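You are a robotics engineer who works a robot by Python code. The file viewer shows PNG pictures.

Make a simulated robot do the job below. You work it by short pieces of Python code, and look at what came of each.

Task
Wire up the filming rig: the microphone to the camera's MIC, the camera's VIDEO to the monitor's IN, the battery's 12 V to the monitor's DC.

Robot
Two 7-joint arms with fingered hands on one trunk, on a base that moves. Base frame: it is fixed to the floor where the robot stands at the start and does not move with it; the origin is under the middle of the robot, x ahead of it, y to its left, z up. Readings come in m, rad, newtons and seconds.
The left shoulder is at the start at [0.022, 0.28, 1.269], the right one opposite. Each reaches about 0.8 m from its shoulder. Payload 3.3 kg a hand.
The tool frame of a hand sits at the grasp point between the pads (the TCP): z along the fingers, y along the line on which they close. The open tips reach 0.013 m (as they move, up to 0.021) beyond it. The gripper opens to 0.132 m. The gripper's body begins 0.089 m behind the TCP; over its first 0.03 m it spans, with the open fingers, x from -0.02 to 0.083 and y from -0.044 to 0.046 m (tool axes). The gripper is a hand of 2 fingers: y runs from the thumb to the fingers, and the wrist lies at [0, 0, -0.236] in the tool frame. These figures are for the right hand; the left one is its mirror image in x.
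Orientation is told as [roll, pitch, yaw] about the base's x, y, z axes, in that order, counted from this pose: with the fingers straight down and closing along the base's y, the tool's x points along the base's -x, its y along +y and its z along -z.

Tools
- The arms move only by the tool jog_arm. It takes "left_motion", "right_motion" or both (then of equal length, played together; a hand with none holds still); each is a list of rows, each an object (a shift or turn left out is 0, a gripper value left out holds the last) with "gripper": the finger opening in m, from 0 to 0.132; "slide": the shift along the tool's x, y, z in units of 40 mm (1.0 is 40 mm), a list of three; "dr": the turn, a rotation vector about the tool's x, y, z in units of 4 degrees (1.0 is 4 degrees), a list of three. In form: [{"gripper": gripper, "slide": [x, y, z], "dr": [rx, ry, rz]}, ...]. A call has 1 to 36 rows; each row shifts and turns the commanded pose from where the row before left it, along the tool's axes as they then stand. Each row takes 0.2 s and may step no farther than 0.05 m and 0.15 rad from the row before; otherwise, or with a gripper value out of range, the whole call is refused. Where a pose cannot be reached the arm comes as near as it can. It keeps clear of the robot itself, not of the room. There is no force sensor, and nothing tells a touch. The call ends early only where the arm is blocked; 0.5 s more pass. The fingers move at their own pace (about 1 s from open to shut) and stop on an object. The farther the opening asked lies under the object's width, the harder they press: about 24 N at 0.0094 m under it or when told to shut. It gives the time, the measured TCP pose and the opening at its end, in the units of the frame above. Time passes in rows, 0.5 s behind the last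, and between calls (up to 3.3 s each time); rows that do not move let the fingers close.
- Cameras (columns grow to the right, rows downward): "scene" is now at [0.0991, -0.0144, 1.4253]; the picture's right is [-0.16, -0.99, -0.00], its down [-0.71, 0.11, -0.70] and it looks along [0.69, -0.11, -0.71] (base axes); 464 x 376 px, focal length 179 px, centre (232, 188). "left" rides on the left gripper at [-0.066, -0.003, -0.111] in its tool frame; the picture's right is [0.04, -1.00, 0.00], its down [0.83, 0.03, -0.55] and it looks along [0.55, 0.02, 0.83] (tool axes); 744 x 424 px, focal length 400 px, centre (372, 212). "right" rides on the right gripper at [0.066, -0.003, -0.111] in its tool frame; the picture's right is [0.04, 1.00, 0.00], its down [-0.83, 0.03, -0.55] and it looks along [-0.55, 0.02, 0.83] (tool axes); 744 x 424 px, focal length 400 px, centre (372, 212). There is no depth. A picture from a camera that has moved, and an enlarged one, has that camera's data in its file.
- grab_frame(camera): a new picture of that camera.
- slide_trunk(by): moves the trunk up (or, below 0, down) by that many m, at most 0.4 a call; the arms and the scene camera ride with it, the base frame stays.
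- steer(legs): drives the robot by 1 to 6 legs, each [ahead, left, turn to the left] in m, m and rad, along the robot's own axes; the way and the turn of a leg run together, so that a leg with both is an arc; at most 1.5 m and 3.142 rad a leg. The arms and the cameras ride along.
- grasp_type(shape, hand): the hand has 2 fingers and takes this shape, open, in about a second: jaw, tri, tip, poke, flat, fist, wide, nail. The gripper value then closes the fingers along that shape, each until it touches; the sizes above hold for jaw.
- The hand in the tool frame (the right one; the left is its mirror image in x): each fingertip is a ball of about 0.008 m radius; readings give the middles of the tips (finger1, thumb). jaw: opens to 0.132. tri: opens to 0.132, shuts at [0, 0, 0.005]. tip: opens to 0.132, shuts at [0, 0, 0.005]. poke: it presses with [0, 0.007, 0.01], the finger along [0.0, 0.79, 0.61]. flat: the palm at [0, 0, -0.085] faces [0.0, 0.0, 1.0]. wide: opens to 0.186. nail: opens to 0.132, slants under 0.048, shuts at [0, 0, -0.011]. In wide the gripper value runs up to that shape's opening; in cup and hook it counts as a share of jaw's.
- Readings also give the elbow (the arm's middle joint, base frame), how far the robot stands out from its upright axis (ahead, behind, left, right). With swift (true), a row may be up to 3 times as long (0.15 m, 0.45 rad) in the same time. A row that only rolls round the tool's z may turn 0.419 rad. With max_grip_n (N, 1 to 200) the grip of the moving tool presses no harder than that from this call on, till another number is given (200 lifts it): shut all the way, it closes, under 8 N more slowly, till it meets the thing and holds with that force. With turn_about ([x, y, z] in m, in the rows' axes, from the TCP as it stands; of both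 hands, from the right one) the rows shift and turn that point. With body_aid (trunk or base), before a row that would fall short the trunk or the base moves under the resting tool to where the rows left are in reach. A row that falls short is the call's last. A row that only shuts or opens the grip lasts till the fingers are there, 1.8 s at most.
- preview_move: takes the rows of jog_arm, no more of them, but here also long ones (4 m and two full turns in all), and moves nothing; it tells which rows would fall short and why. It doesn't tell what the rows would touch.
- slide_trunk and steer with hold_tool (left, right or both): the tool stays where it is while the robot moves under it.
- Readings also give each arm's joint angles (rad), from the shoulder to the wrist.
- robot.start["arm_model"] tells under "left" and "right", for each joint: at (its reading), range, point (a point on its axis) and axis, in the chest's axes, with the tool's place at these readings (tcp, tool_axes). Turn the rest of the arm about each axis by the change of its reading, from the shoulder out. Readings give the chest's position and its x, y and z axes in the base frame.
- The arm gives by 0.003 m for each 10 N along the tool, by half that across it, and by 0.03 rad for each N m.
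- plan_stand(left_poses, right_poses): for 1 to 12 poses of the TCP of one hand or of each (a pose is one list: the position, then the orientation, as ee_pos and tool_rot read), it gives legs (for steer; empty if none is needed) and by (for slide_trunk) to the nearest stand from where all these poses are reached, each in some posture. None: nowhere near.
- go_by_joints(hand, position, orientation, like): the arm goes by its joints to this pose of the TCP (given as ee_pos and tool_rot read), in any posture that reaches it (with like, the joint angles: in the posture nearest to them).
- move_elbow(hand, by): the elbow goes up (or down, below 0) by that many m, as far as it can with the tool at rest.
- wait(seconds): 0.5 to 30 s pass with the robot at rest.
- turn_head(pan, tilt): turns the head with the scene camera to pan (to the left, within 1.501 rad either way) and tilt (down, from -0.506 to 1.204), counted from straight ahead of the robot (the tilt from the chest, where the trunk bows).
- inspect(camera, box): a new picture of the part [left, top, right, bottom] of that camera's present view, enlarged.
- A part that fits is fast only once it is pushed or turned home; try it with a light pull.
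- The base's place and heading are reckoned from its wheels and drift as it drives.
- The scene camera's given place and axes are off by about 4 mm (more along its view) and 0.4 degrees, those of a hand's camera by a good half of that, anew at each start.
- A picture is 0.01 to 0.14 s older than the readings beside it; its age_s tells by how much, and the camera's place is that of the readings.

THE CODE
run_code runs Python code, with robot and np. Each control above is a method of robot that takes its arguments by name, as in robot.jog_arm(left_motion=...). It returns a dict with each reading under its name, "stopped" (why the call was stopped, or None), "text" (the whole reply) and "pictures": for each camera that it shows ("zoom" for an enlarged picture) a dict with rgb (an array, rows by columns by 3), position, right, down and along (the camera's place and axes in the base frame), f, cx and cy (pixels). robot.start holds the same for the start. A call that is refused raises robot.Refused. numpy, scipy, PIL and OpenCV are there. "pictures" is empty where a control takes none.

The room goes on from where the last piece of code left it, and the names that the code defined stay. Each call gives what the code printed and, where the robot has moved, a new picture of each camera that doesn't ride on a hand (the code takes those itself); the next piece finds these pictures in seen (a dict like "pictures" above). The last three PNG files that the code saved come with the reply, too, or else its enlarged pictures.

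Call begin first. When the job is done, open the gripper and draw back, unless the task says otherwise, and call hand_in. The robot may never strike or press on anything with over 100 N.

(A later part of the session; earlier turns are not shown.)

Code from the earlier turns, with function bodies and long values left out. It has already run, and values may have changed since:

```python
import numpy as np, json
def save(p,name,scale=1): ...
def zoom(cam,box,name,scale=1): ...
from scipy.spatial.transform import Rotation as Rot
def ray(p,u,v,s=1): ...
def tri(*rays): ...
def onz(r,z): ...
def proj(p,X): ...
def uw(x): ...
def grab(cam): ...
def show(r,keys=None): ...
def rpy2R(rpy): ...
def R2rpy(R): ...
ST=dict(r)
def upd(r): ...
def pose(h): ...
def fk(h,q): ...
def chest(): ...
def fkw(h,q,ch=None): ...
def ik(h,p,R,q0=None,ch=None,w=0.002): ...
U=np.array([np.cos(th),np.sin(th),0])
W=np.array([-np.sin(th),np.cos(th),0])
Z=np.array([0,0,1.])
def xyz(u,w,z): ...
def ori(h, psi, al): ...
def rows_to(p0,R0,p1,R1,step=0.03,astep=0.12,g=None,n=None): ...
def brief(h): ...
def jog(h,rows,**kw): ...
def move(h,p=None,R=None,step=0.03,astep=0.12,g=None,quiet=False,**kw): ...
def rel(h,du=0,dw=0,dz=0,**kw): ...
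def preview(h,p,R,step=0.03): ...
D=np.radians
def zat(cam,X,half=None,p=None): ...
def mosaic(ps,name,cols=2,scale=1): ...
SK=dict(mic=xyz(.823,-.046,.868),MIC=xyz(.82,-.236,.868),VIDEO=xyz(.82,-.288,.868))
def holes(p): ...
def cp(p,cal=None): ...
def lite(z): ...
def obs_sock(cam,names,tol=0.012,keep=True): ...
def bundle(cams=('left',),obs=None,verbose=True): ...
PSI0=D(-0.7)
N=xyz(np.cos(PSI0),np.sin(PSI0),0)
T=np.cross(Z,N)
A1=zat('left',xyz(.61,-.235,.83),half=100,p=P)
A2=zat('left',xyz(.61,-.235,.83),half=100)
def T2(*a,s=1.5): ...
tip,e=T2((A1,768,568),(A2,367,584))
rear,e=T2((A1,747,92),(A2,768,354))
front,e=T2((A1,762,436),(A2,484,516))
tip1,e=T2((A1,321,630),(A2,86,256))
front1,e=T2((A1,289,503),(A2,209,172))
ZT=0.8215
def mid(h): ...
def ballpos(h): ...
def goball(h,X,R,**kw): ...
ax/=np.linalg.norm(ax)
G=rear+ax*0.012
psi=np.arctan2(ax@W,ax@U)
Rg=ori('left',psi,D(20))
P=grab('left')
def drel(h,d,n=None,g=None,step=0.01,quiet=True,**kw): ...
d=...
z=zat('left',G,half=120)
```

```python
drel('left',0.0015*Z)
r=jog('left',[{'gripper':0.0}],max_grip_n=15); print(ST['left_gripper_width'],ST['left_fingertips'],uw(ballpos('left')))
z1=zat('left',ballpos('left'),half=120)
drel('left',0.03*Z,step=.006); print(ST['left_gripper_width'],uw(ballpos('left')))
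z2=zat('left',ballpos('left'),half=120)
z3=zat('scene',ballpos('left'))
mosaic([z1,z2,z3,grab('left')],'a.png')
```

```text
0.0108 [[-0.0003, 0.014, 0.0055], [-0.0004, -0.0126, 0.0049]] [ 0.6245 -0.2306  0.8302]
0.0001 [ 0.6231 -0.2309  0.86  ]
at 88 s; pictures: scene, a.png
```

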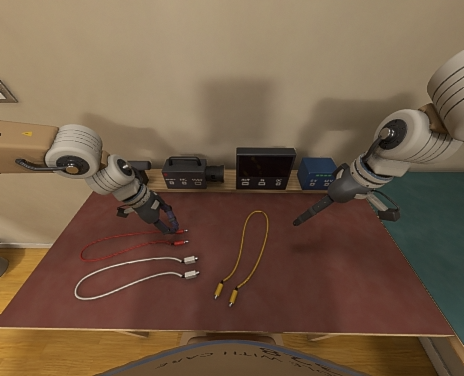

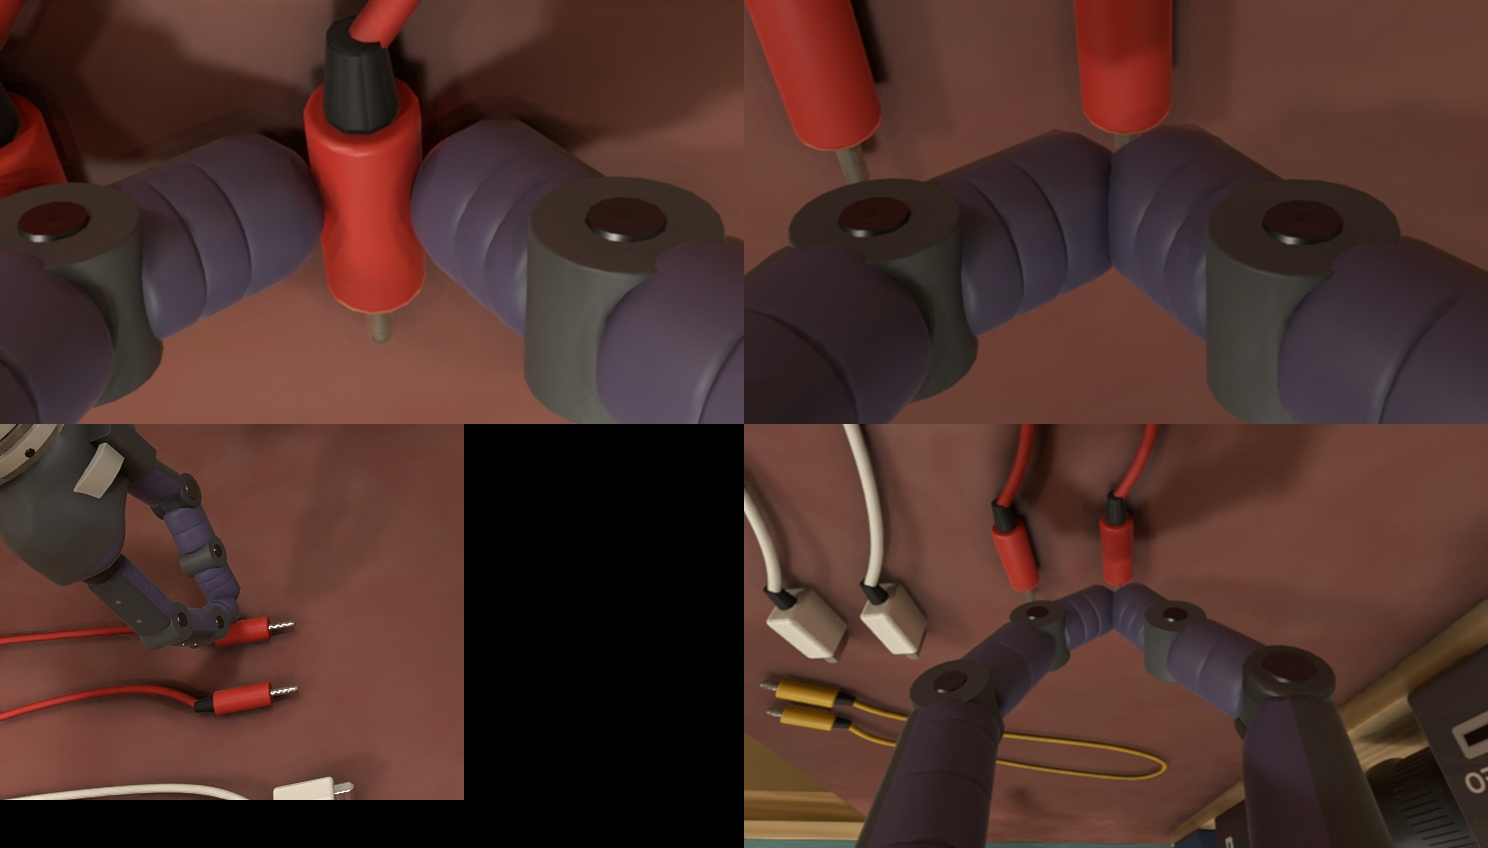

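```python
drel('left',0.05*Z,step=.02)
upd(robot.grasp_type(shape='nail',hand='left'))
jog('left',[{'gripper':0.012}]); print(ST['left_fingertips'],ST['left_gripper_width'])
move('left',xyz(.62,-.25,.93),ori('left',D(-90),0))
Rr=ori('right',D(90),D(52))
preview('right',xyz(.62,-.40,.925),Rr)
```

```text
[[0.0, 0.0137, -0.0106], [-0.0001, -0.0143, -0.0111]] 0.012
left uwz [ 0.6201 -0.2506  0.9276] rpy [ 0.3  0.2 90.1] g 0.0116 q [2.063, 0.211, -2.096, 1.724, -1.086, 0.391, -0.089] t 95.5 stopped None
every row is in reach
right fingertips at the last pose, as now bent (base frame): [[0.625, -0.251, 0.922], [0.767, -0.216, 0.922]]
at 95 s; pictures: scene
```

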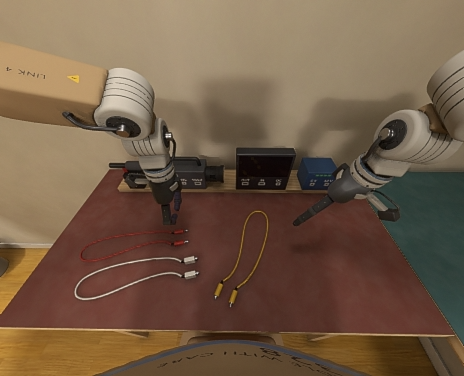

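```python
move('right',xyz(.62,-.38,.93),Rr)
X=ballpos('left')
P=grab('right'); z=zat('right',X,p=P,half=75); save(P,'a.png'); save(z,'b.png',1.5)
print(uw(z['position']),uw(X),[proj(cp(z),pose('left')[0]+pose('left')[1]@np.array(f))*1.5 for f in ST['left_fingertips']], 'px/mm',1.5*z['f']/np.linalg.norm(X-z['position'])/1000)
z2=zat('left',X,half=90); save(z2,'c.png',1.5)
```

```text
right uwz [ 0.6185 -0.3804  0.9297] rpy [ -0.1 -51.7  90.3] g 0.131 q [1.593, 0.49, -1.857, 1.772, -0.417, 0.19, -0.237] t 98.2 stopped None
[ 0.622  -0.5079  0.9467] [ 0.6202 -0.2502  0.938 ] [array([704.5248, 304.847 ]), array([381.2794, 297.4211])] px/mm 11.468612899314005
at 98 s; pictures: scene, a.png, b.png, c.png
```

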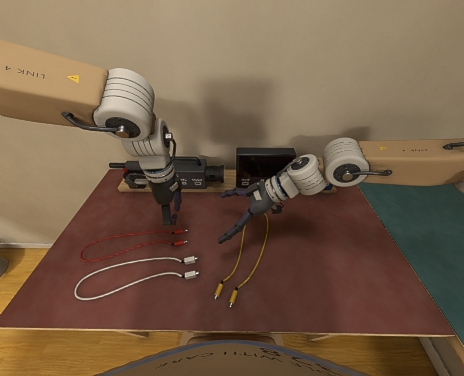

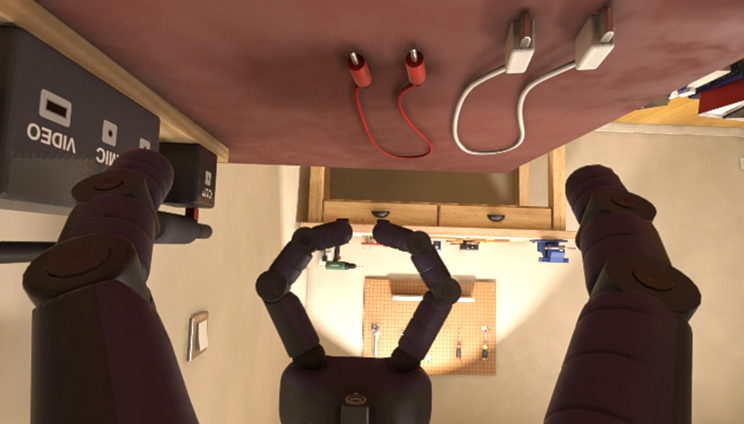

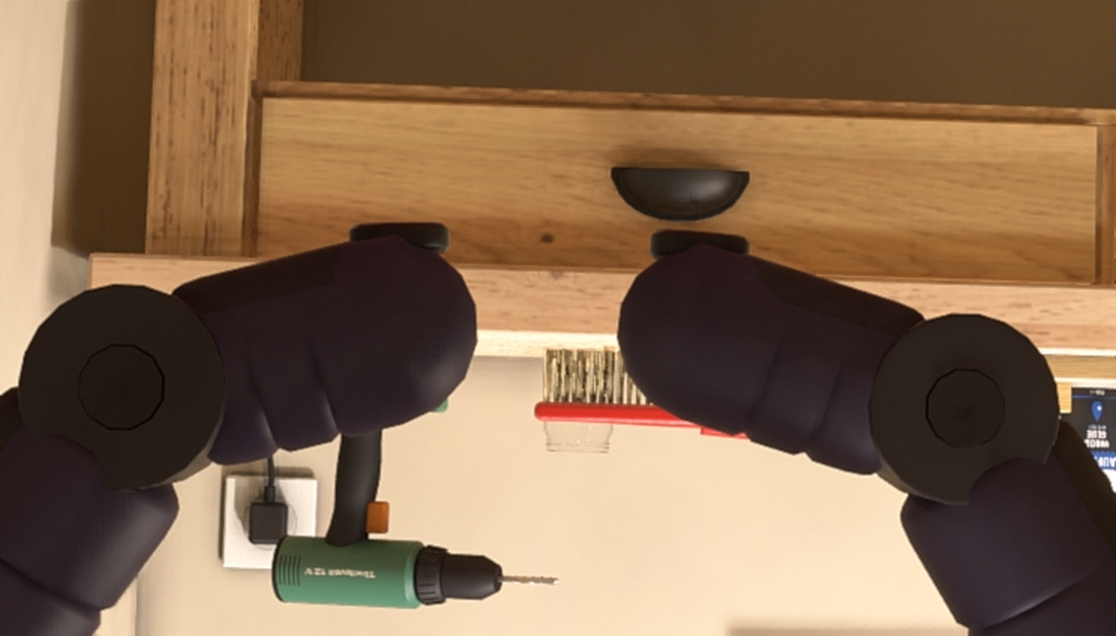

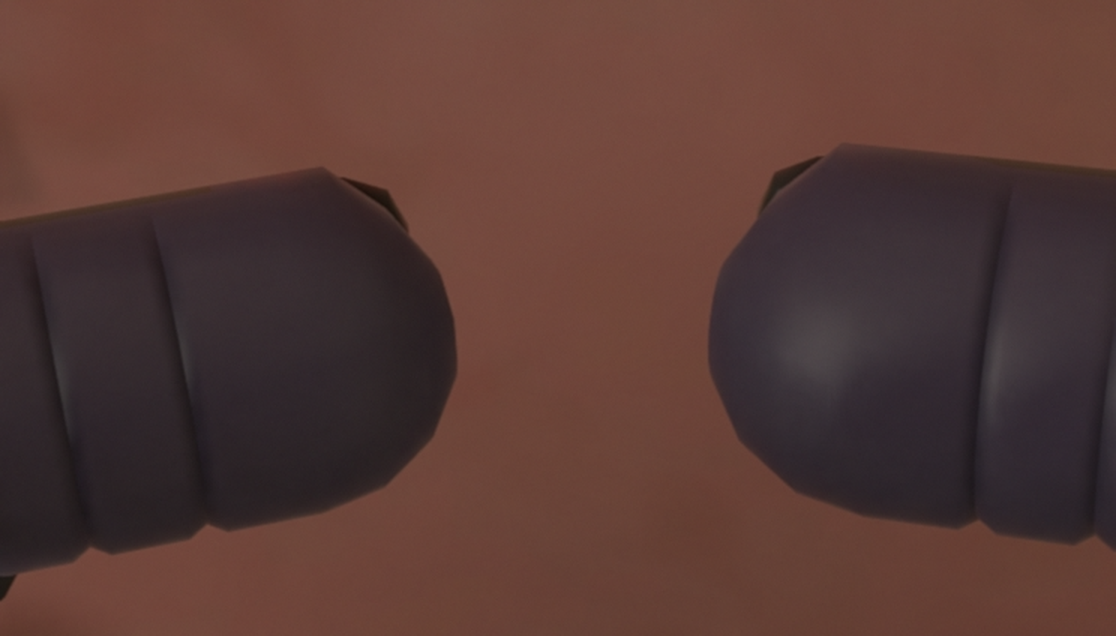

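```python
upd(robot.grasp_type(shape='jaw',hand='left'))
jog('left',[{'gripper':0.022}])
MIDJ=np.array([0,-0.0005,0.005])
def goj(h,X,R,**kw): return move(h,np.array(X)-R@MIDJ,R,**kw)
def ballj(h): p,R=pose(h); return p+R@MIDJ
goj('left',G+0.03*Z,Rg)
move('right',xyz(.65,-.36,.875),ori('right',D(100),D(45)))
goj('left',G+0.005*Z,Rg,step=.008)
d=G-ballj('left'); d[2]-=0.001; drel('left',d); print(uw(ballj('left')))
za=zat('right',G,half=62)
jog('left',[{'gripper':0.0}],max_grip_n=4); print(ST['left_gripper_width'],uw(ballj('left')))
zb=zat('right',G,half=62)
drel('left',0.008*Z,n=1); print(ST['left_gripper_width'],uw(ballj('left')))
zc=zat('right',G,half=62)
mosaic([za,zb,zc,zat('left',ballj('left'),half=120)],'a.png')
```

```text
left uwz [ 0.6252 -0.2318  0.866 ] rpy [  0.1  20.1 101.1] g 0.0203 q [1.852, 0.599, -2.121, 1.873, -0.777, 0.127, -0.112] t 103.6 stopped None
right uwz [ 0.6492 -0.3604  0.8775] rpy [  0.1 -45.   99.9] g 0.131 q [1.573, 0.223, -1.951, 1.328, -0.482, 0.469, -0.419] t 105.5 stopped None
left uwz [ 0.6231 -0.2325  0.84  ] rpy [ -0.3  20.2 100.4] g 0.0203 q [1.785, 0.586, -2.136, 1.843, -0.738, 0.08, -0.157] t 106.7 stopped None
[ 0.6261 -0.2326  0.832 ]
0.0059 [ 0.6281 -0.2315  0.831 ]
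0.0031 [ 0.6252 -0.2315  0.8365]
at 109 s; pictures: scene, a.png
```

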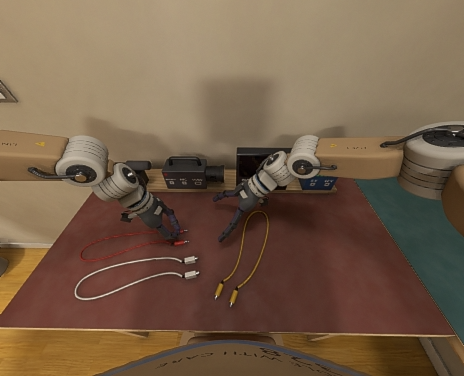

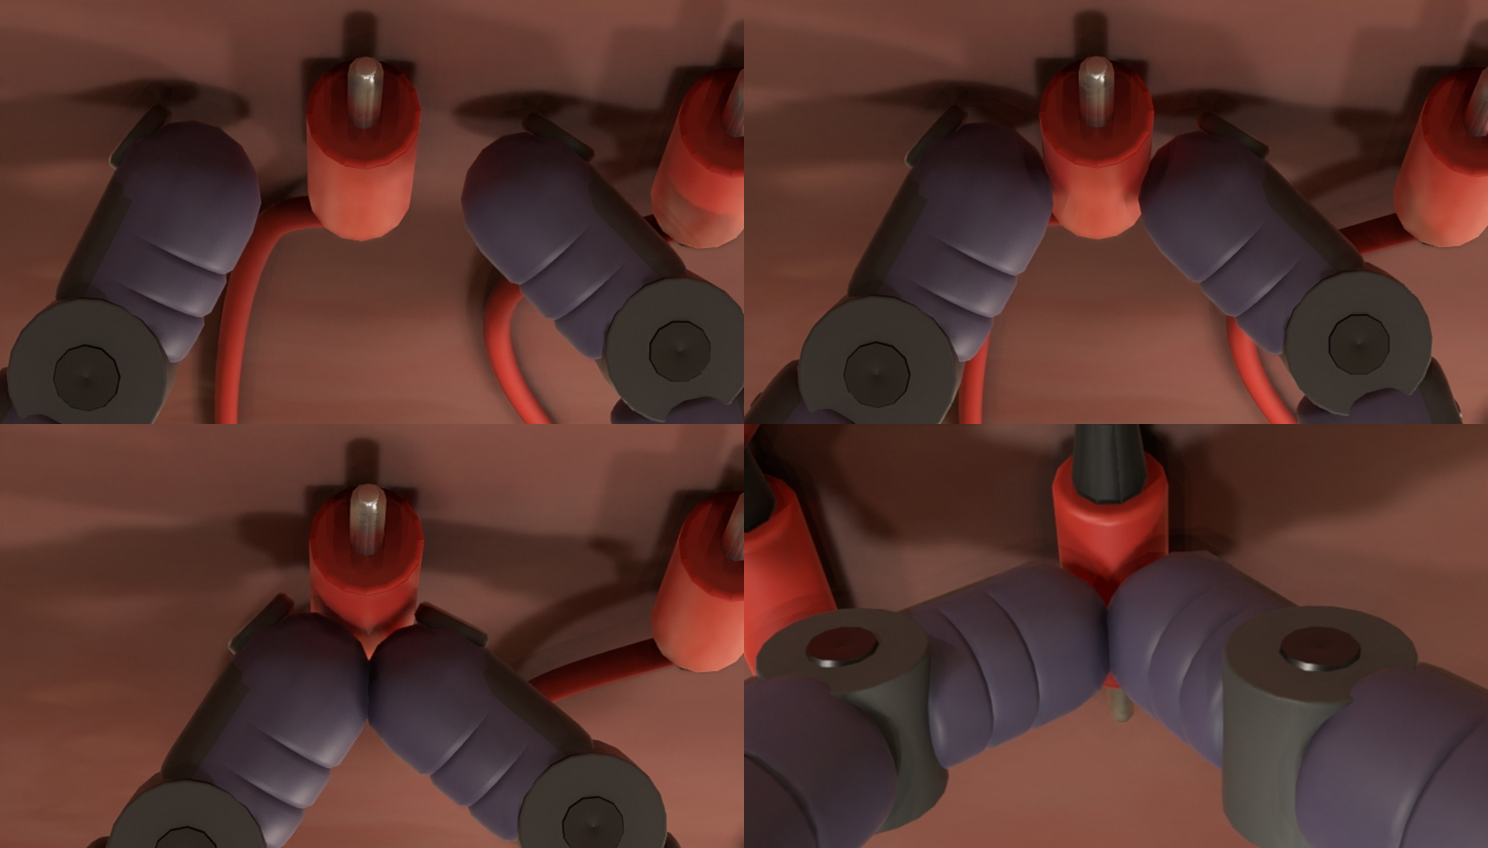

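```python
drel('left',0.006*Z,n=1)
jog('left',[{'gripper':0.02}])
G2=G-ax*0.002; G2[2]=0.8325
d=G2-ballj('left'); drel('left',d,step=.006); print(uw(ballj('left')))
jog('left',[{'gripper':0.013}])
side=np.cross(Z,ax)
drel('left',side*0.035,step=.005); print(uw(ballj('left')),ST['left_gripper_width'])
zb=zat('right',ballj('left'),half=62)
jog('left',[{'gripper':0.024}])
drel('left',0.045*Z,step=.015)
A1=zat('left',G2+side*0.035,half=100); A2=zat('right',G2+side*0.035,half=62)
mosaic([zb,grab('left'),A1,A2],'a.png')
```

```text
[ 0.623  -0.2328  0.8319]
[ 0.6571 -0.2267  0.8308] 0.0138
at 115 s; pictures: scene, a.png
```

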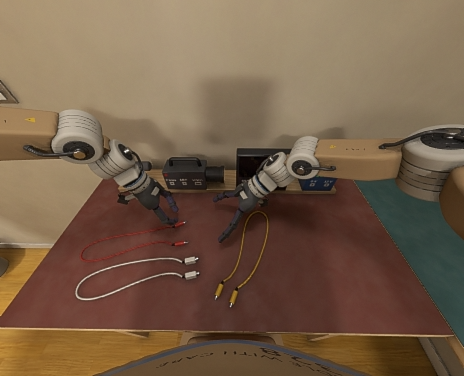

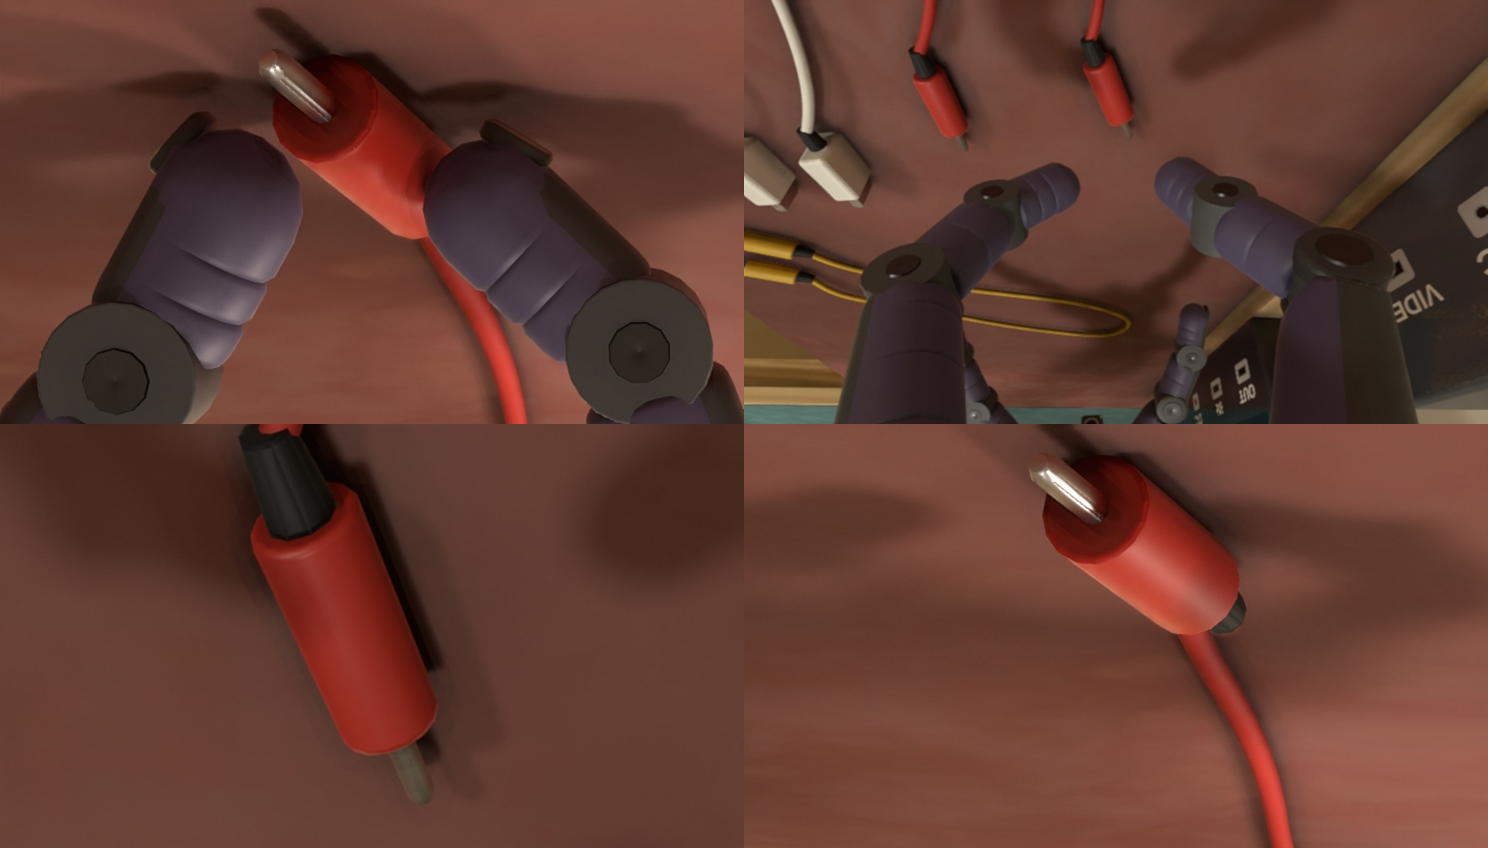

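```python
def onp(p,u,v,z,s=1): return onz(ray(cp(p),u,v,s),z)
tip=onp(A1,421,373,.8275); rear=onp(A1,305,96,.8275); front=onp(A1,391,294,.8275)
print(uw(tip),uw(front),uw(rear),np.linalg.norm(front-rear))
ax=(tip-rear); ax[2]=0; ax/=np.linalg.norm(ax); psi=np.arctan2(ax@W,ax@U); print(np.degrees(psi))
G=rear+ax*0.012; G[2]=ZT
Rg=ori('left',psi,0)
drel('left',0.02*Z,step=.02)
upd(robot.grasp_type(shape='nail',hand='left'))
jog('left',[{'gripper':0.022}]); print(ST['left_fingertips'],ST['left_gripper_width'])
# nail bottom is about 2.5 mm short of the TCP
move('left',G+0.03*Z,Rg)
Rr=ori('right',psi+np.pi-D(10),D(45)); pr=G+ax*0.12+0.055*Z+0.01*U
print(uw(pr)); preview('right',pr,Rr)
move('left',G+0.012*Z,Rg,step=.008)
z=zat('left',G+.006*Z,half=120); save(z,'a.png',1.5); print(proj(cp(z),G+.006*Z)*1.5)
save(grab('right'),'b.png')
```

```text
[ 0.6689 -0.2524  0.8275] [ 0.6634 -0.2406  0.8275] [ 0.6507 -0.2163  0.8275] 0.02740902106091037
-63.23524905376571
[[-0.0002, 0.018, -0.0111], [0.0002, -0.0208, -0.0114]] 0.0221
left uwz [ 0.6564 -0.2263  0.8517] rpy [  0.   -0.2 117. ] g 0.022 q [1.833, 0.208, -2.142, 1.496, -1.068, 0.262, 0.187] t 121.2 stopped None
[ 0.7202 -0.3342  0.8765]
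right hand would fall short: row 12 (row 12: the arm is stretched; short by 0.003 m and 0.0 rad; the last pose is in reach with the trunk moved by -0.05 m; with body_aid the robot looks for a place from which the rows are in reach)
right fingertips at the last pose, as now bent (base frame): [[0.716, -0.183, 0.871], [0.842, -0.109, 0.872]]
left uwz [ 0.6571 -0.2281  0.8339] rpy [ -0.1  -0.1 116.9] g 0.022 q [1.789, 0.199, -2.155, 1.471, -1.044, 0.234, 0.175] t 122.3 stopped None
[562.2732 301.0562]
at 122 s; pictures: scene, a.png, b.png
```

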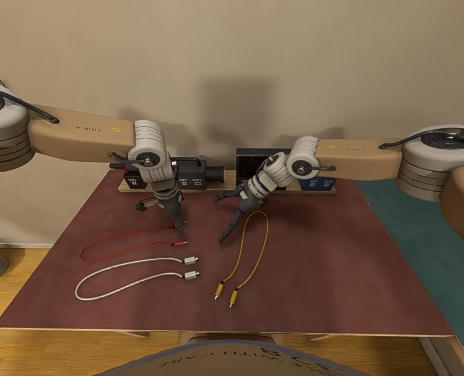

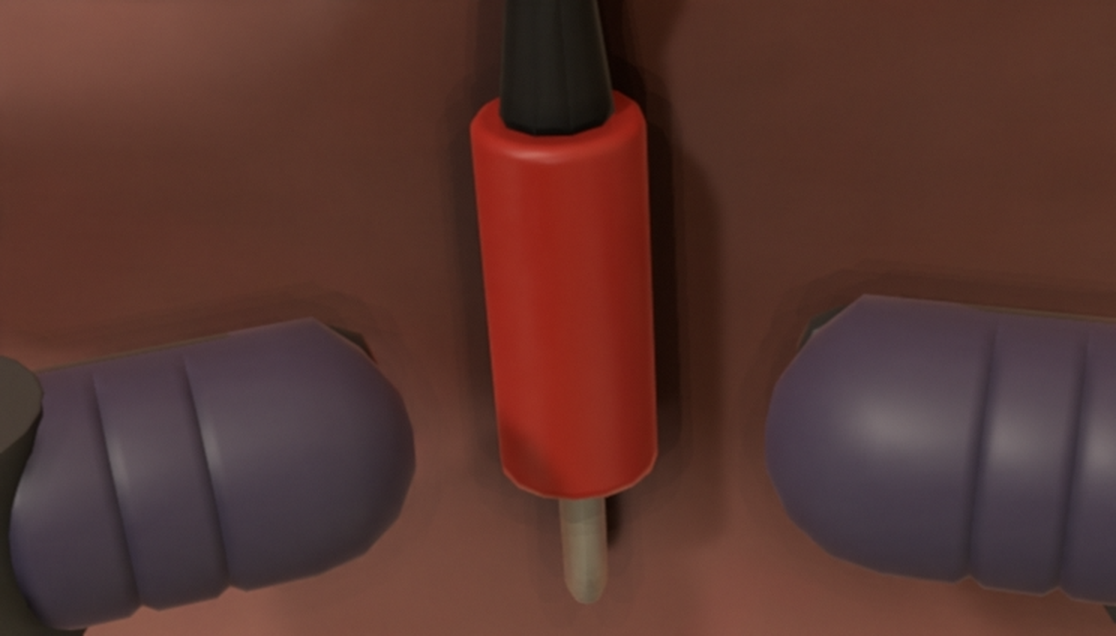

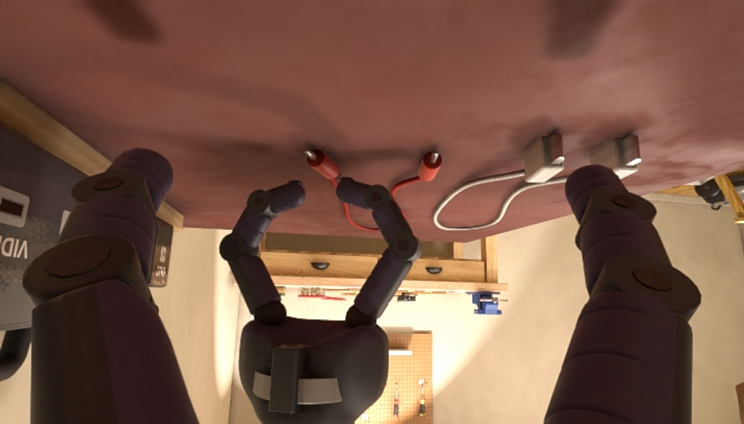

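```python
R=pose('left')[1]
drel('left',R[:,1]*0.0013-0.010*Z,step=.005); print(uw(pose('left')[0]))
for i in range(3):
    drel('left',-0.002*Z); print(uw(pose('left')[0]),ST['left_gripper_width'])
za=zat('right',G+.006*Z,half=62)
jog('left',[{'gripper':0.0}],max_grip_n=5); print(ST['left_gripper_width'],uw(pose('left')[0]),ST['left_fingertips'])
zb=zat('right',G+.006*Z,half=62)
drel('left',0.016*Z,n=2); print(ST['left_gripper_width'],uw(pose('left')[0]))
zc=zat('right',G+.016*Z,half=62)
mosaic([za,zb,zc,zat('left',pose('left')[0]+.008*Z,half=120)],'a.png')
```

```text
[ 0.6561 -0.2295  0.8249]
[ 0.6551 -0.2284  0.8218] 0.022
[ 0.654  -0.2295  0.8209] 0.022
[ 0.6554 -0.2289  0.8192] 0.022
0.0077 [ 0.6558 -0.2289  0.819 ] [[-0.0004, 0.0093, -0.0109], [0.0003, -0.0126, -0.0119]]
0.0065 [ 0.6541 -0.2281  0.8341]
at 127 s; pictures: scene, a.png
```

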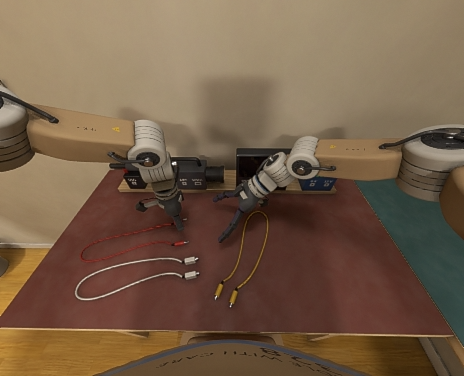

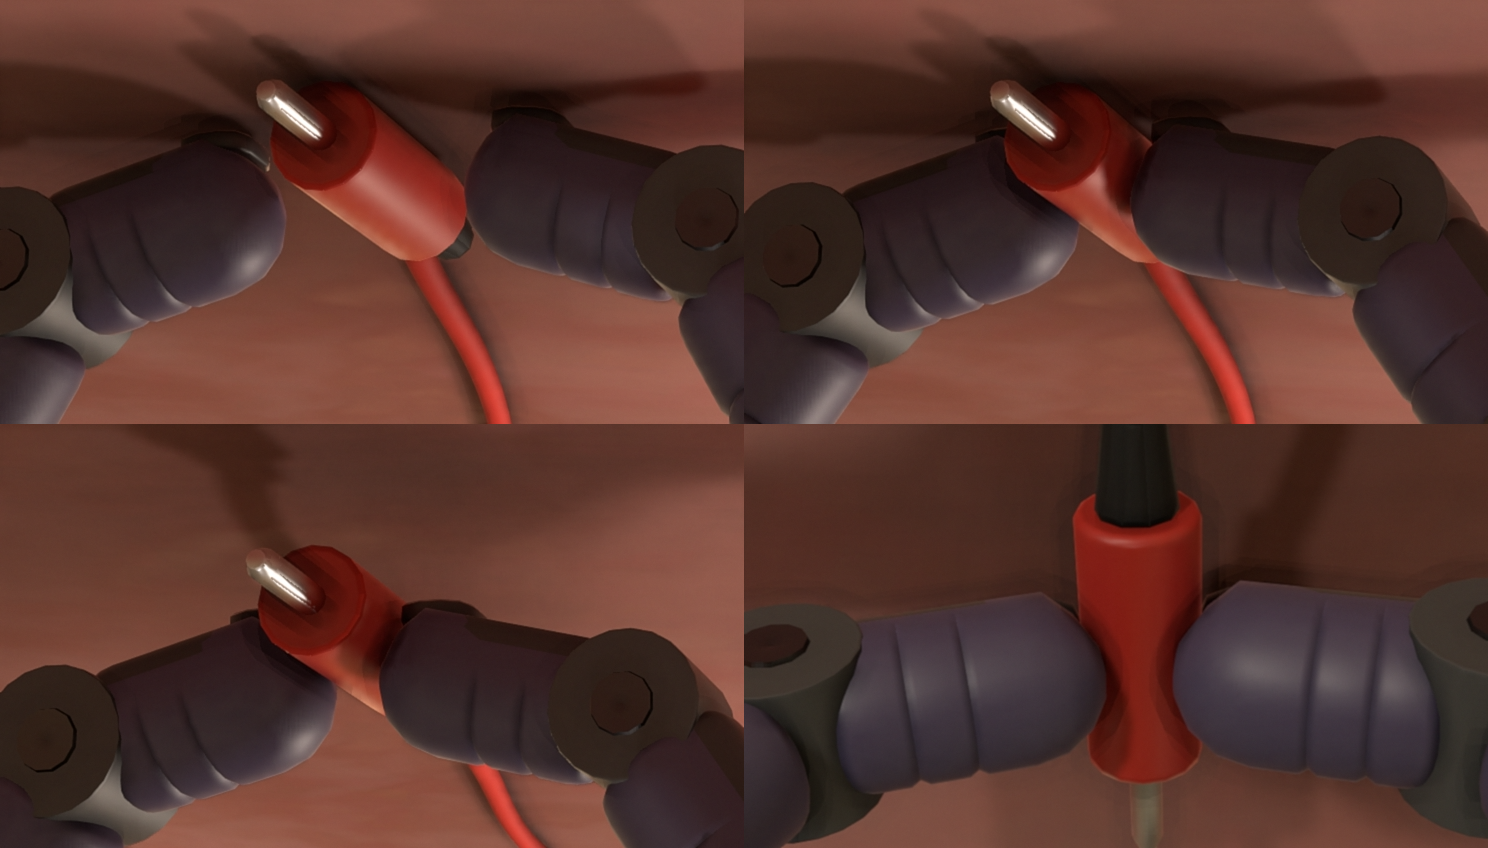

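```python
move('left',pose('left')[0]+0.006*Z,ori('left',D(-85),0),astep=.08)
za=zat('right',pose('left')[0]+.004*Z,half=62); zc=zat('left',pose('left')[0]+.004*Z,half=140)
upd(robot.wait(seconds=5)); print(ST['left_gripper_width'])
zb=zat('right',pose('left')[0]+.004*Z,half=62)
mosaic([za,zb,zc,zat('left',pose('left')[0]+.004*Z,half=140)],'a.png')
```

```text
left uwz [ 0.6555 -0.2283  0.8403] rpy [ 0.1  0.2 94.8] g 0.0064 q [1.843, 0.195, -2.19, 1.504, -1.011, 0.274, -0.18] t 128.5 stopped None
0.006
at 133 s; pictures: scene, a.png
```

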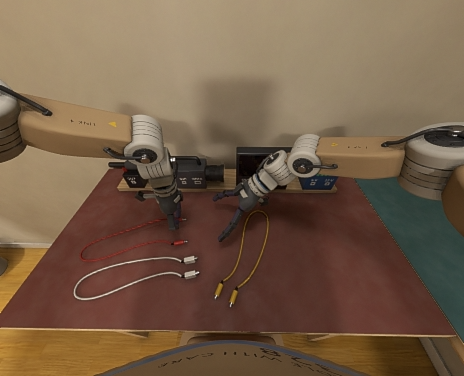

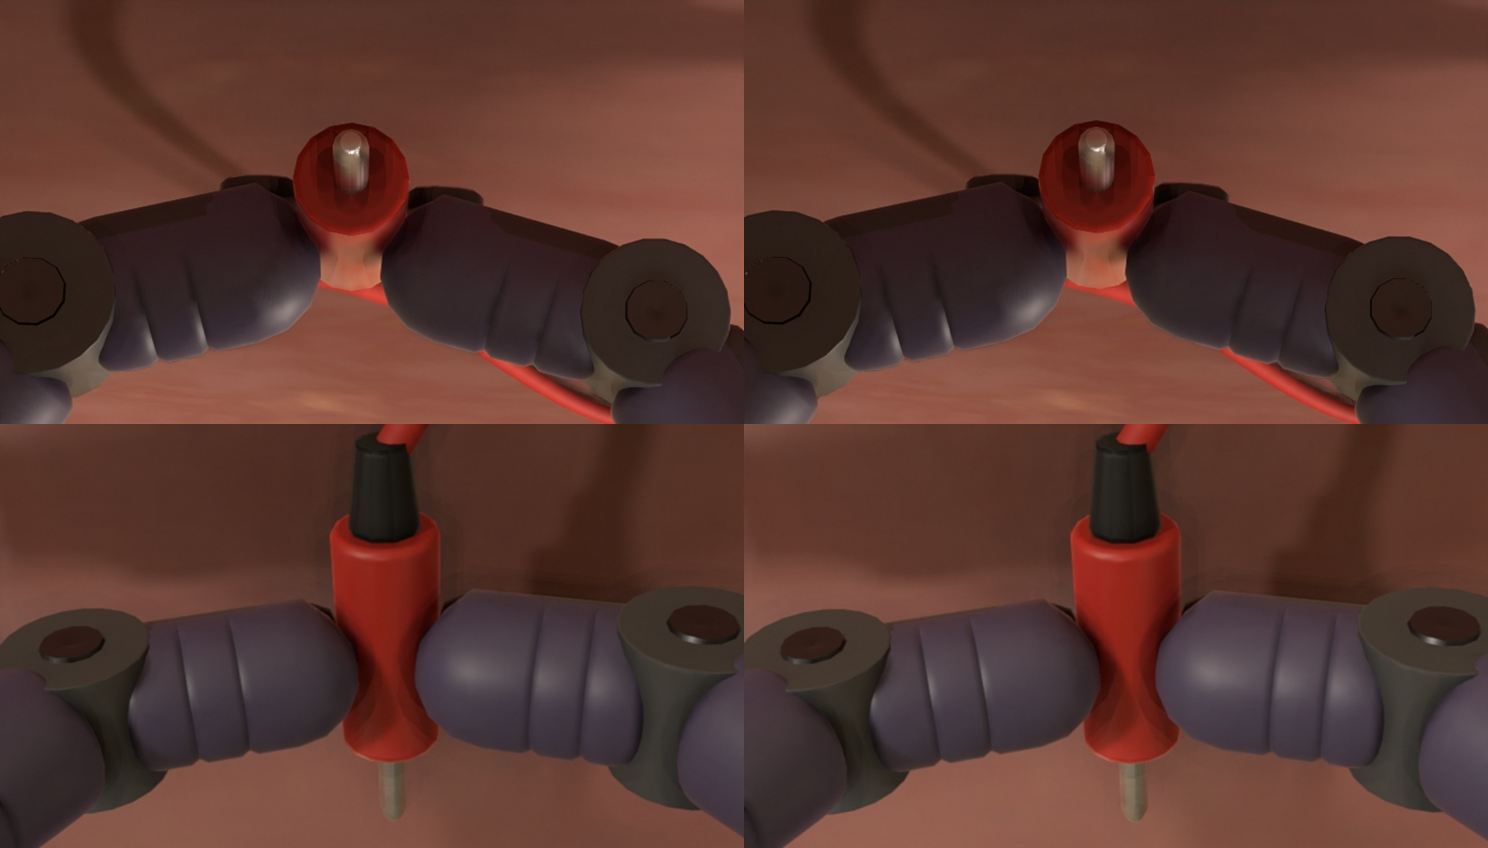

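```python
move('right',xyz(.64,-.38,.90),ori('right',D(80),D(50)),g=0.08)
r=upd(robot.steer(legs=[[0.03,0,0]])); print(r['stopped'],uw(np.array(r['robot x, y, heading'])),ST['left_gripper_width'])
Ri=ori('left',PSI0,0)
pre=SK['mic']-N*0.045
preview('left',SK['mic']-N*0.012,Ri)
move('left',xyz(.70,-.14,.86),ori('left',D(-40),0),step=.02,astep=.1)
move('left',pre,Ri,step=.02,astep=.1)
move('right',xyz(.70,-.29,.895),ori('right',D(80),D(50)))
za=zat('left',SK['mic']-N*.022,half=150); zb=zat('right',SK['mic']-N*.02,half=62)
save(za,'a.png',1.5); save(zb,'b.png',1.5)
```

```text
right uwz [ 0.6408 -0.3804  0.8999] rpy [  0.3 -50.3  79.9] g 0.0812 q [1.51, 0.478, -1.831, 1.766, -0.419, 0.002, -0.176] t 135.1 stopped None
stopped in leg 1: the robot was blocked; the commanded pose is now the measured one [ 0.2411 -0.3995  0.247 ] 0.006
left hand would fall short: row 12 (row 12: joint 3 at its end (1 is at the shoulder); short by 0.019 m and 0.122 rad; another posture of the arm reaches the last pose; with body_aid the robot looks for a place from which the rows are in reach)
left fingertips at the last pose, as now bent (base frame): [[0.779, 0.142, 0.887], [0.773, 0.164, 0.888]]
left uwz [ 0.7005 -0.138   0.8596] rpy [ -0.1  -0.2 140. ] g 0.006 q [1.826, 0.398, -2.122, 1.382, -1.154, 0.284, 0.283] t 140.3 stopped None
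left uwz [ 0.759  -0.0431  0.8766] rpy [  -0.1    0.2 -180.7] g 0.006 q [1.758, 0.346, -2.199, 0.763, -1.257, 0.508, 0.438] t 142.3 stopped None
right uwz [ 0.6988 -0.2916  0.8946] rpy [ -0.2 -49.7  80.3] g 0.0812 q [1.484, 0.138, -1.794, 1.344, -0.454, 0.094, -0.164] t 144.2 stopped None
at 144 s; pictures: scene, a.png, b.png
```

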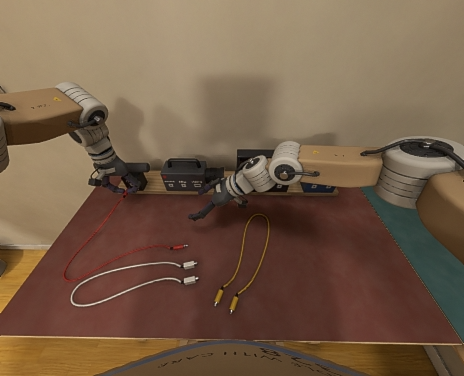

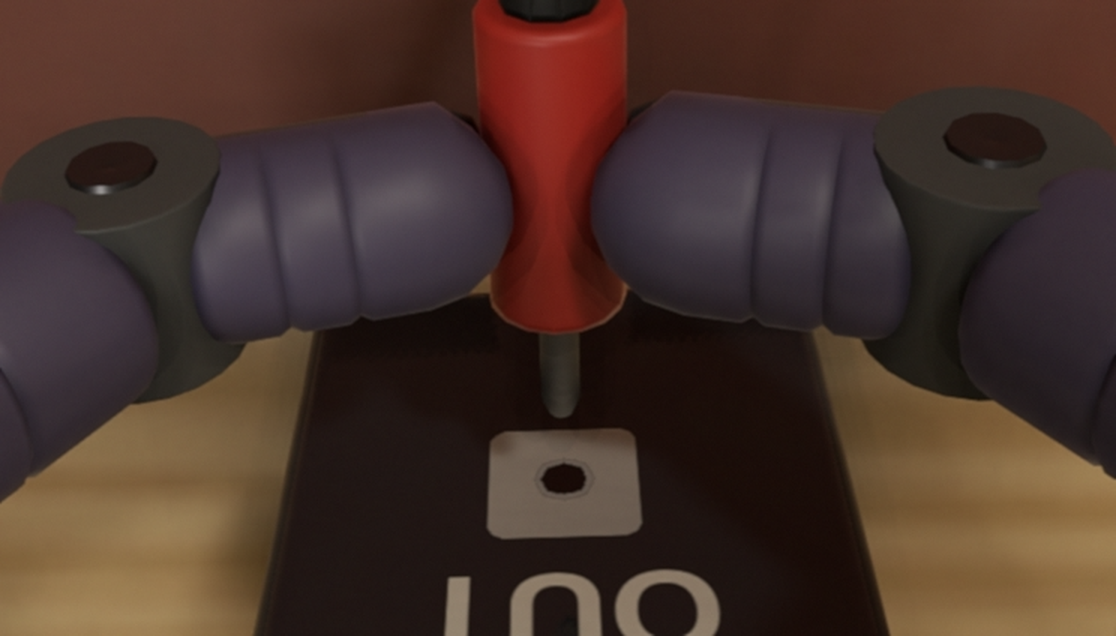

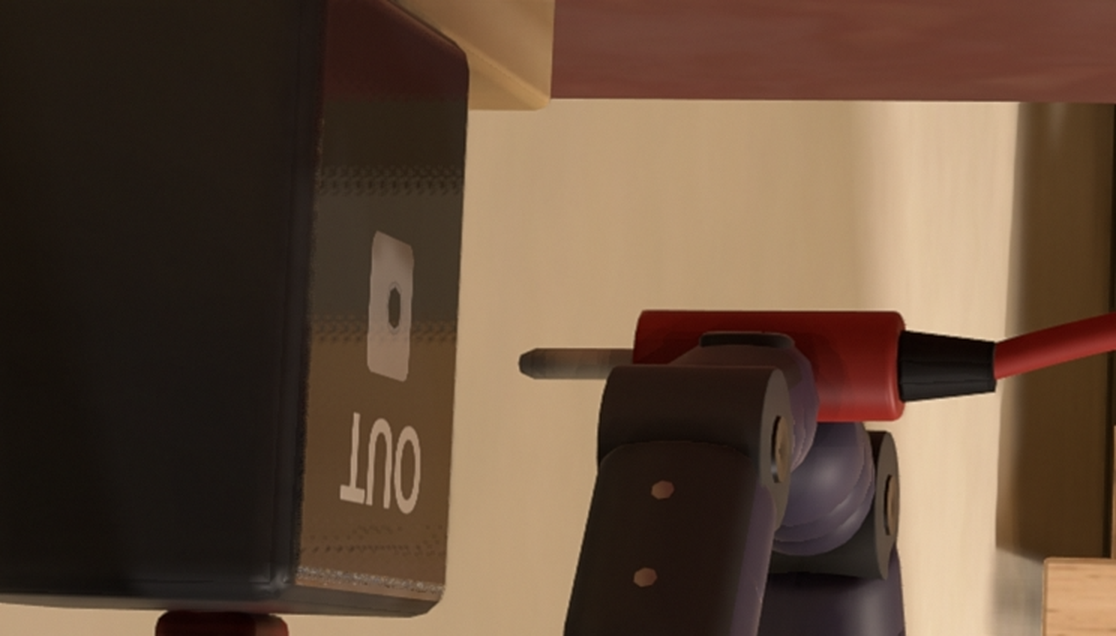

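```python
sock,e=T2((za,564,479),(zb,394,307)); print('sock',uw(sock),e,'was',uw(SK['mic']))
tip,e=T2((za,560,409),(zb,519,362)); print('tip',uw(tip),e)
print('tip-sock',(tip-sock)@N,(tip-sock)@T,(tip-sock)[2])
preview('left',pose('left')[0]+N*0.031-0.006*Z,Ri)
print(ST['left_elbow'],ST['chest position'],ST['chest axes'])
```

```text
sock [ 0.8    -0.0418  0.8771] [0.0011 0.0011] was [ 0.8021 -0.0417  0.8761]
tip [ 0.7857 -0.0416  0.8827] [0.001 0.001]
tip-sock -0.014314447651039156 1.9211981534282884e-05 0.005650507159762119
left hand would fall short: row 10, 12 (row 10: joint 3 at its end (1 is at the shoulder); short by 0.004 m and 0.0 rad; another posture of the arm reaches the last pose; with body_aid the robot looks for a place from which the rows are in reach)
left fingertips at the last pose, as now bent (base frame): [[0.777, 0.14, 0.881], [0.771, 0.161, 0.882]]
[0.5388, 0.0897, 1.2151] [0.3407, -0.327, 1.1868] [[0.9681, 0.2483, -0.0325], [-0.2485, 0.9686, -0.001], [0.0312, 0.009, 0.9995]]
at 144 s; pictures: scene
```

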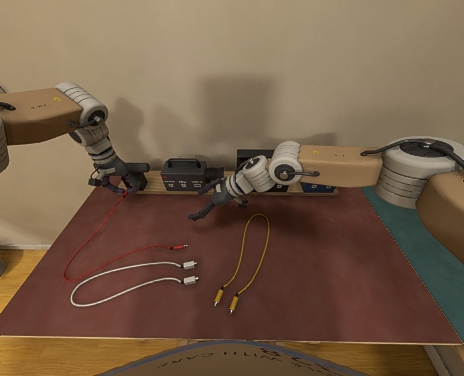

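```python
rr,e=T2((za,550,5),(zb,903,365)); 
def axis_from(p1,a1,b1,p2,a2,b2,s=1.5):
    n1=np.cross(ray(cp(p1),*a1,s)[1],ray(cp(p1),*b1,s)[1]); n2=np.cross(ray(cp(p2),*a2,s)[1],ray(cp(p2),*b2,s)[1])
    d=np.cross(n1,n2); d/=np.linalg.norm(d); d*=np.sign(d@N); return d
def angs(d): return 'yaw %.1f pitch-up %.1f'%(np.degrees(np.arctan2(d@T,d@N)),np.degrees(np.arcsin(d[2])))
print(angs(axis_from(za,(560,409),(550,25),zb,(519,362),(903,365))))
for al in (1.5,2.5,4):
    R=ori('left',PSI0,D(al)); p=pose('left')[0]+N*0.029-0.006*Z
    print(al,ik('left',p,R)); preview('left',p,R)
```

```text
yaw -0.9 pitch-up 0.9
1.5 (array([ 1.6834,  0.1589, -2.5556,  0.4579, -1.0566,  0.8713,  0.4951]), np.float64(0.0010291665621654867))
every row is in reach
left fingertips at the last pose, as now bent (base frame): [[0.774, 0.139, 0.882], [0.769, 0.161, 0.882]]
2.5 (array([ 1.7075,  0.1954, -2.491 ,  0.531 , -1.0607,  0.7886,  0.5024]), np.float64(8.6692219953608e-05))
every row is in reach
left fingertips at the last pose, as now bent (base frame): [[0.774, 0.139, 0.881], [0.769, 0.161, 0.882]]
4 (array([ 1.7106,  0.2455, -2.338 ,  0.5755, -1.133 ,  0.6397,  0.4428]), np.float64(4.727559199041789e-05))
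every row is in reach
left fingertips at the last pose, as now bent (base frame): [[0.774, 0.139, 0.881], [0.768, 0.161, 0.882]]
at 144 s; pictures: scene
```

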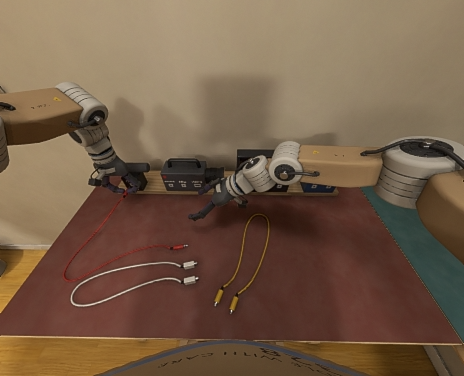

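```python
def adjust(h,tipw,dn=0,dt=0,dz=0,yaw=0,pitch=0,roll=0,n=None,step=.004,**kw):
    # mm and degrees; turn about the tip
    p,R=pose(h); Q=(Rot.from_rotvec(Z*D(yaw))*Rot.from_rotvec(-T*D(pitch))*Rot.from_rotvec(N*D(roll))).as_matrix()
    p1=tipw+(N*dn+T*dt+Z*dz)/1000+Q@(p-tipw)
    r=jog(h,rows_to(p,R,p1,Q@R,step=step,astep=.04,n=n),**kw)
    p2,R2=pose(h); d=p2-p; print('moved mm n,t,z',np.round([d@N*1000,d@T*1000,d[2]*1000],1),'g',ST[h+'_gripper_width'],'t',ST['clock'])
    return p2+R2@R.T@(tipw-p)
def look(h,S,back=.012,half=110,oh=62):
    o='right' if h=='left' else 'left'
    a=zat(h,S-N*back,half=half); b=zat(o,S-N*back,half=oh); save(a,'a.png',1.5); save(b,'b.png',1.5); return a,b
def relm(a,ta,sa,b,tb,sb):
    s,e=T2((a,*sa),(b,*sb)); t,e2=T2((a,*ta),(b,*tb)); d=(t-s)*1000
    print('tip-sock mm n,t,z',np.round([d@N,d@T,d[2]],2),'res',(e[0]*1000).round(2),(e2[0]*1000).round(2),'sock',uw(s)); return t,s
tip=adjust('left',tip,dn=11,dz=-5.6,yaw=.9,pitch=2)
za,zb=look('left',sock)
```

```text
moved mm n,t,z [ 8.5 -1.9 -7.3] g 0.006 t 146.1
at 146 s; pictures: scene, a.png, b.png
```

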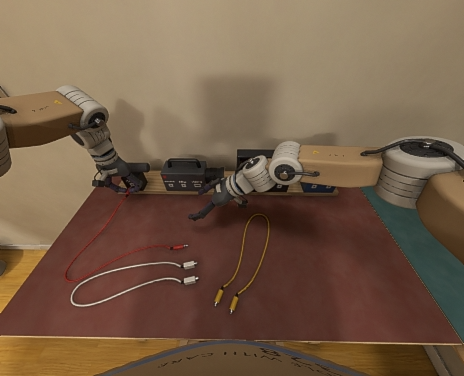

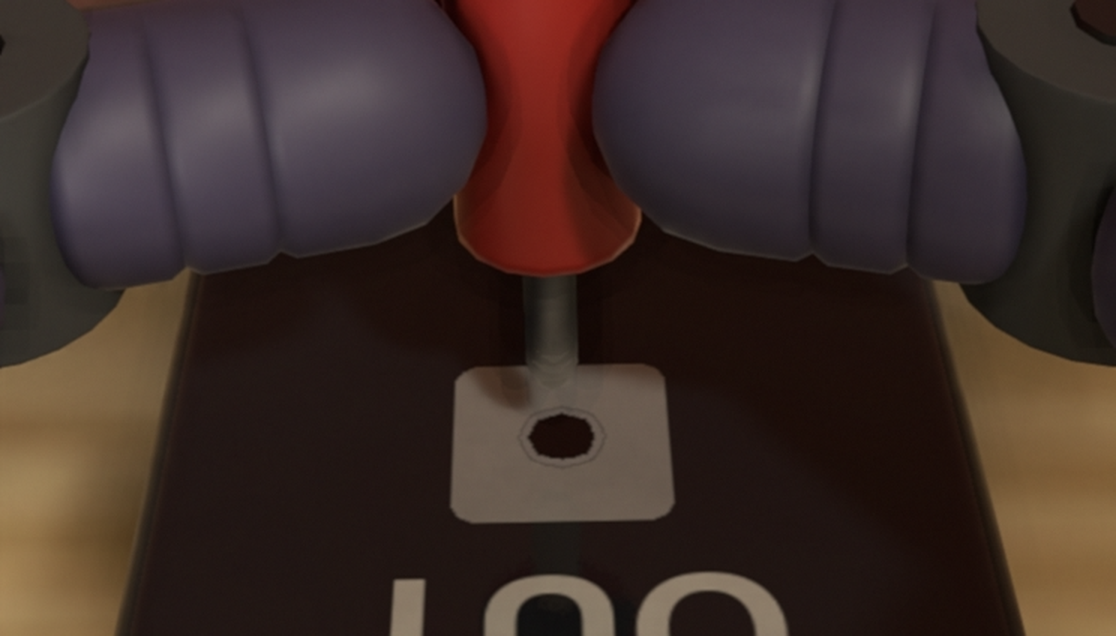

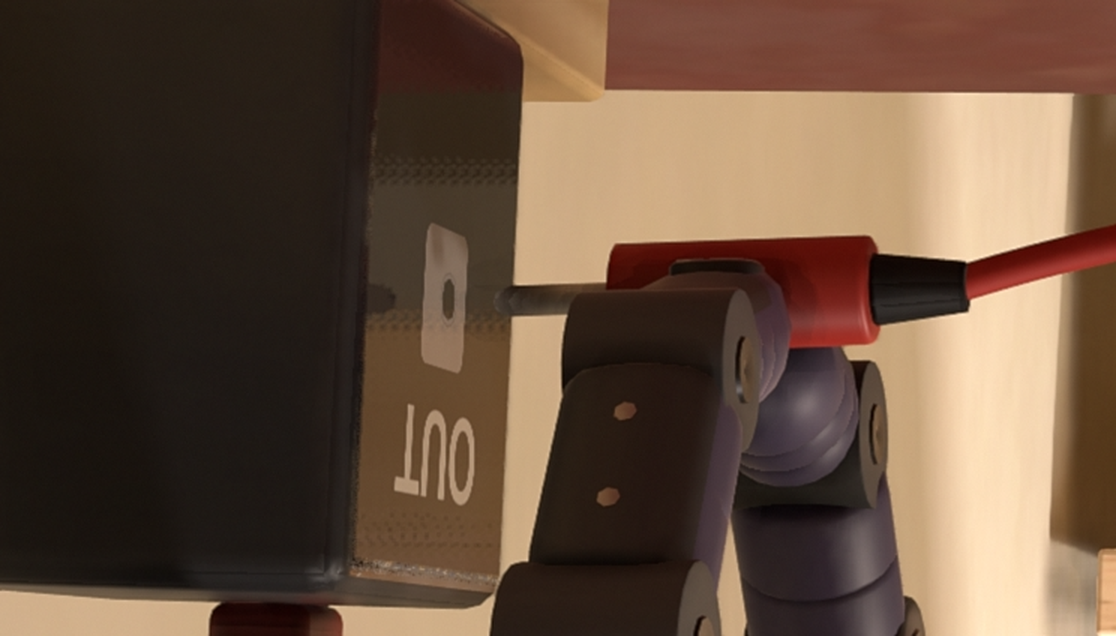

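```python
tip,sock=relm(za,(553,380),(562,436),zb,(495,301),(448,299))
d=(sock-tip)*1000
tip=adjust('left',tip,dn=d@N-1.2,dt=d@T,dz=d[2])
za,zb=look('left',sock)
```

```text
tip-sock mm n,t,z [-5.45 -0.51  0.14] res 0.63 0.61 sock [ 0.7997 -0.0418  0.8769]
moved mm n,t,z [4.5 0.1 0.8] g 0.006 t 146.7
at 147 s; pictures: scene, a.png, b.png
```

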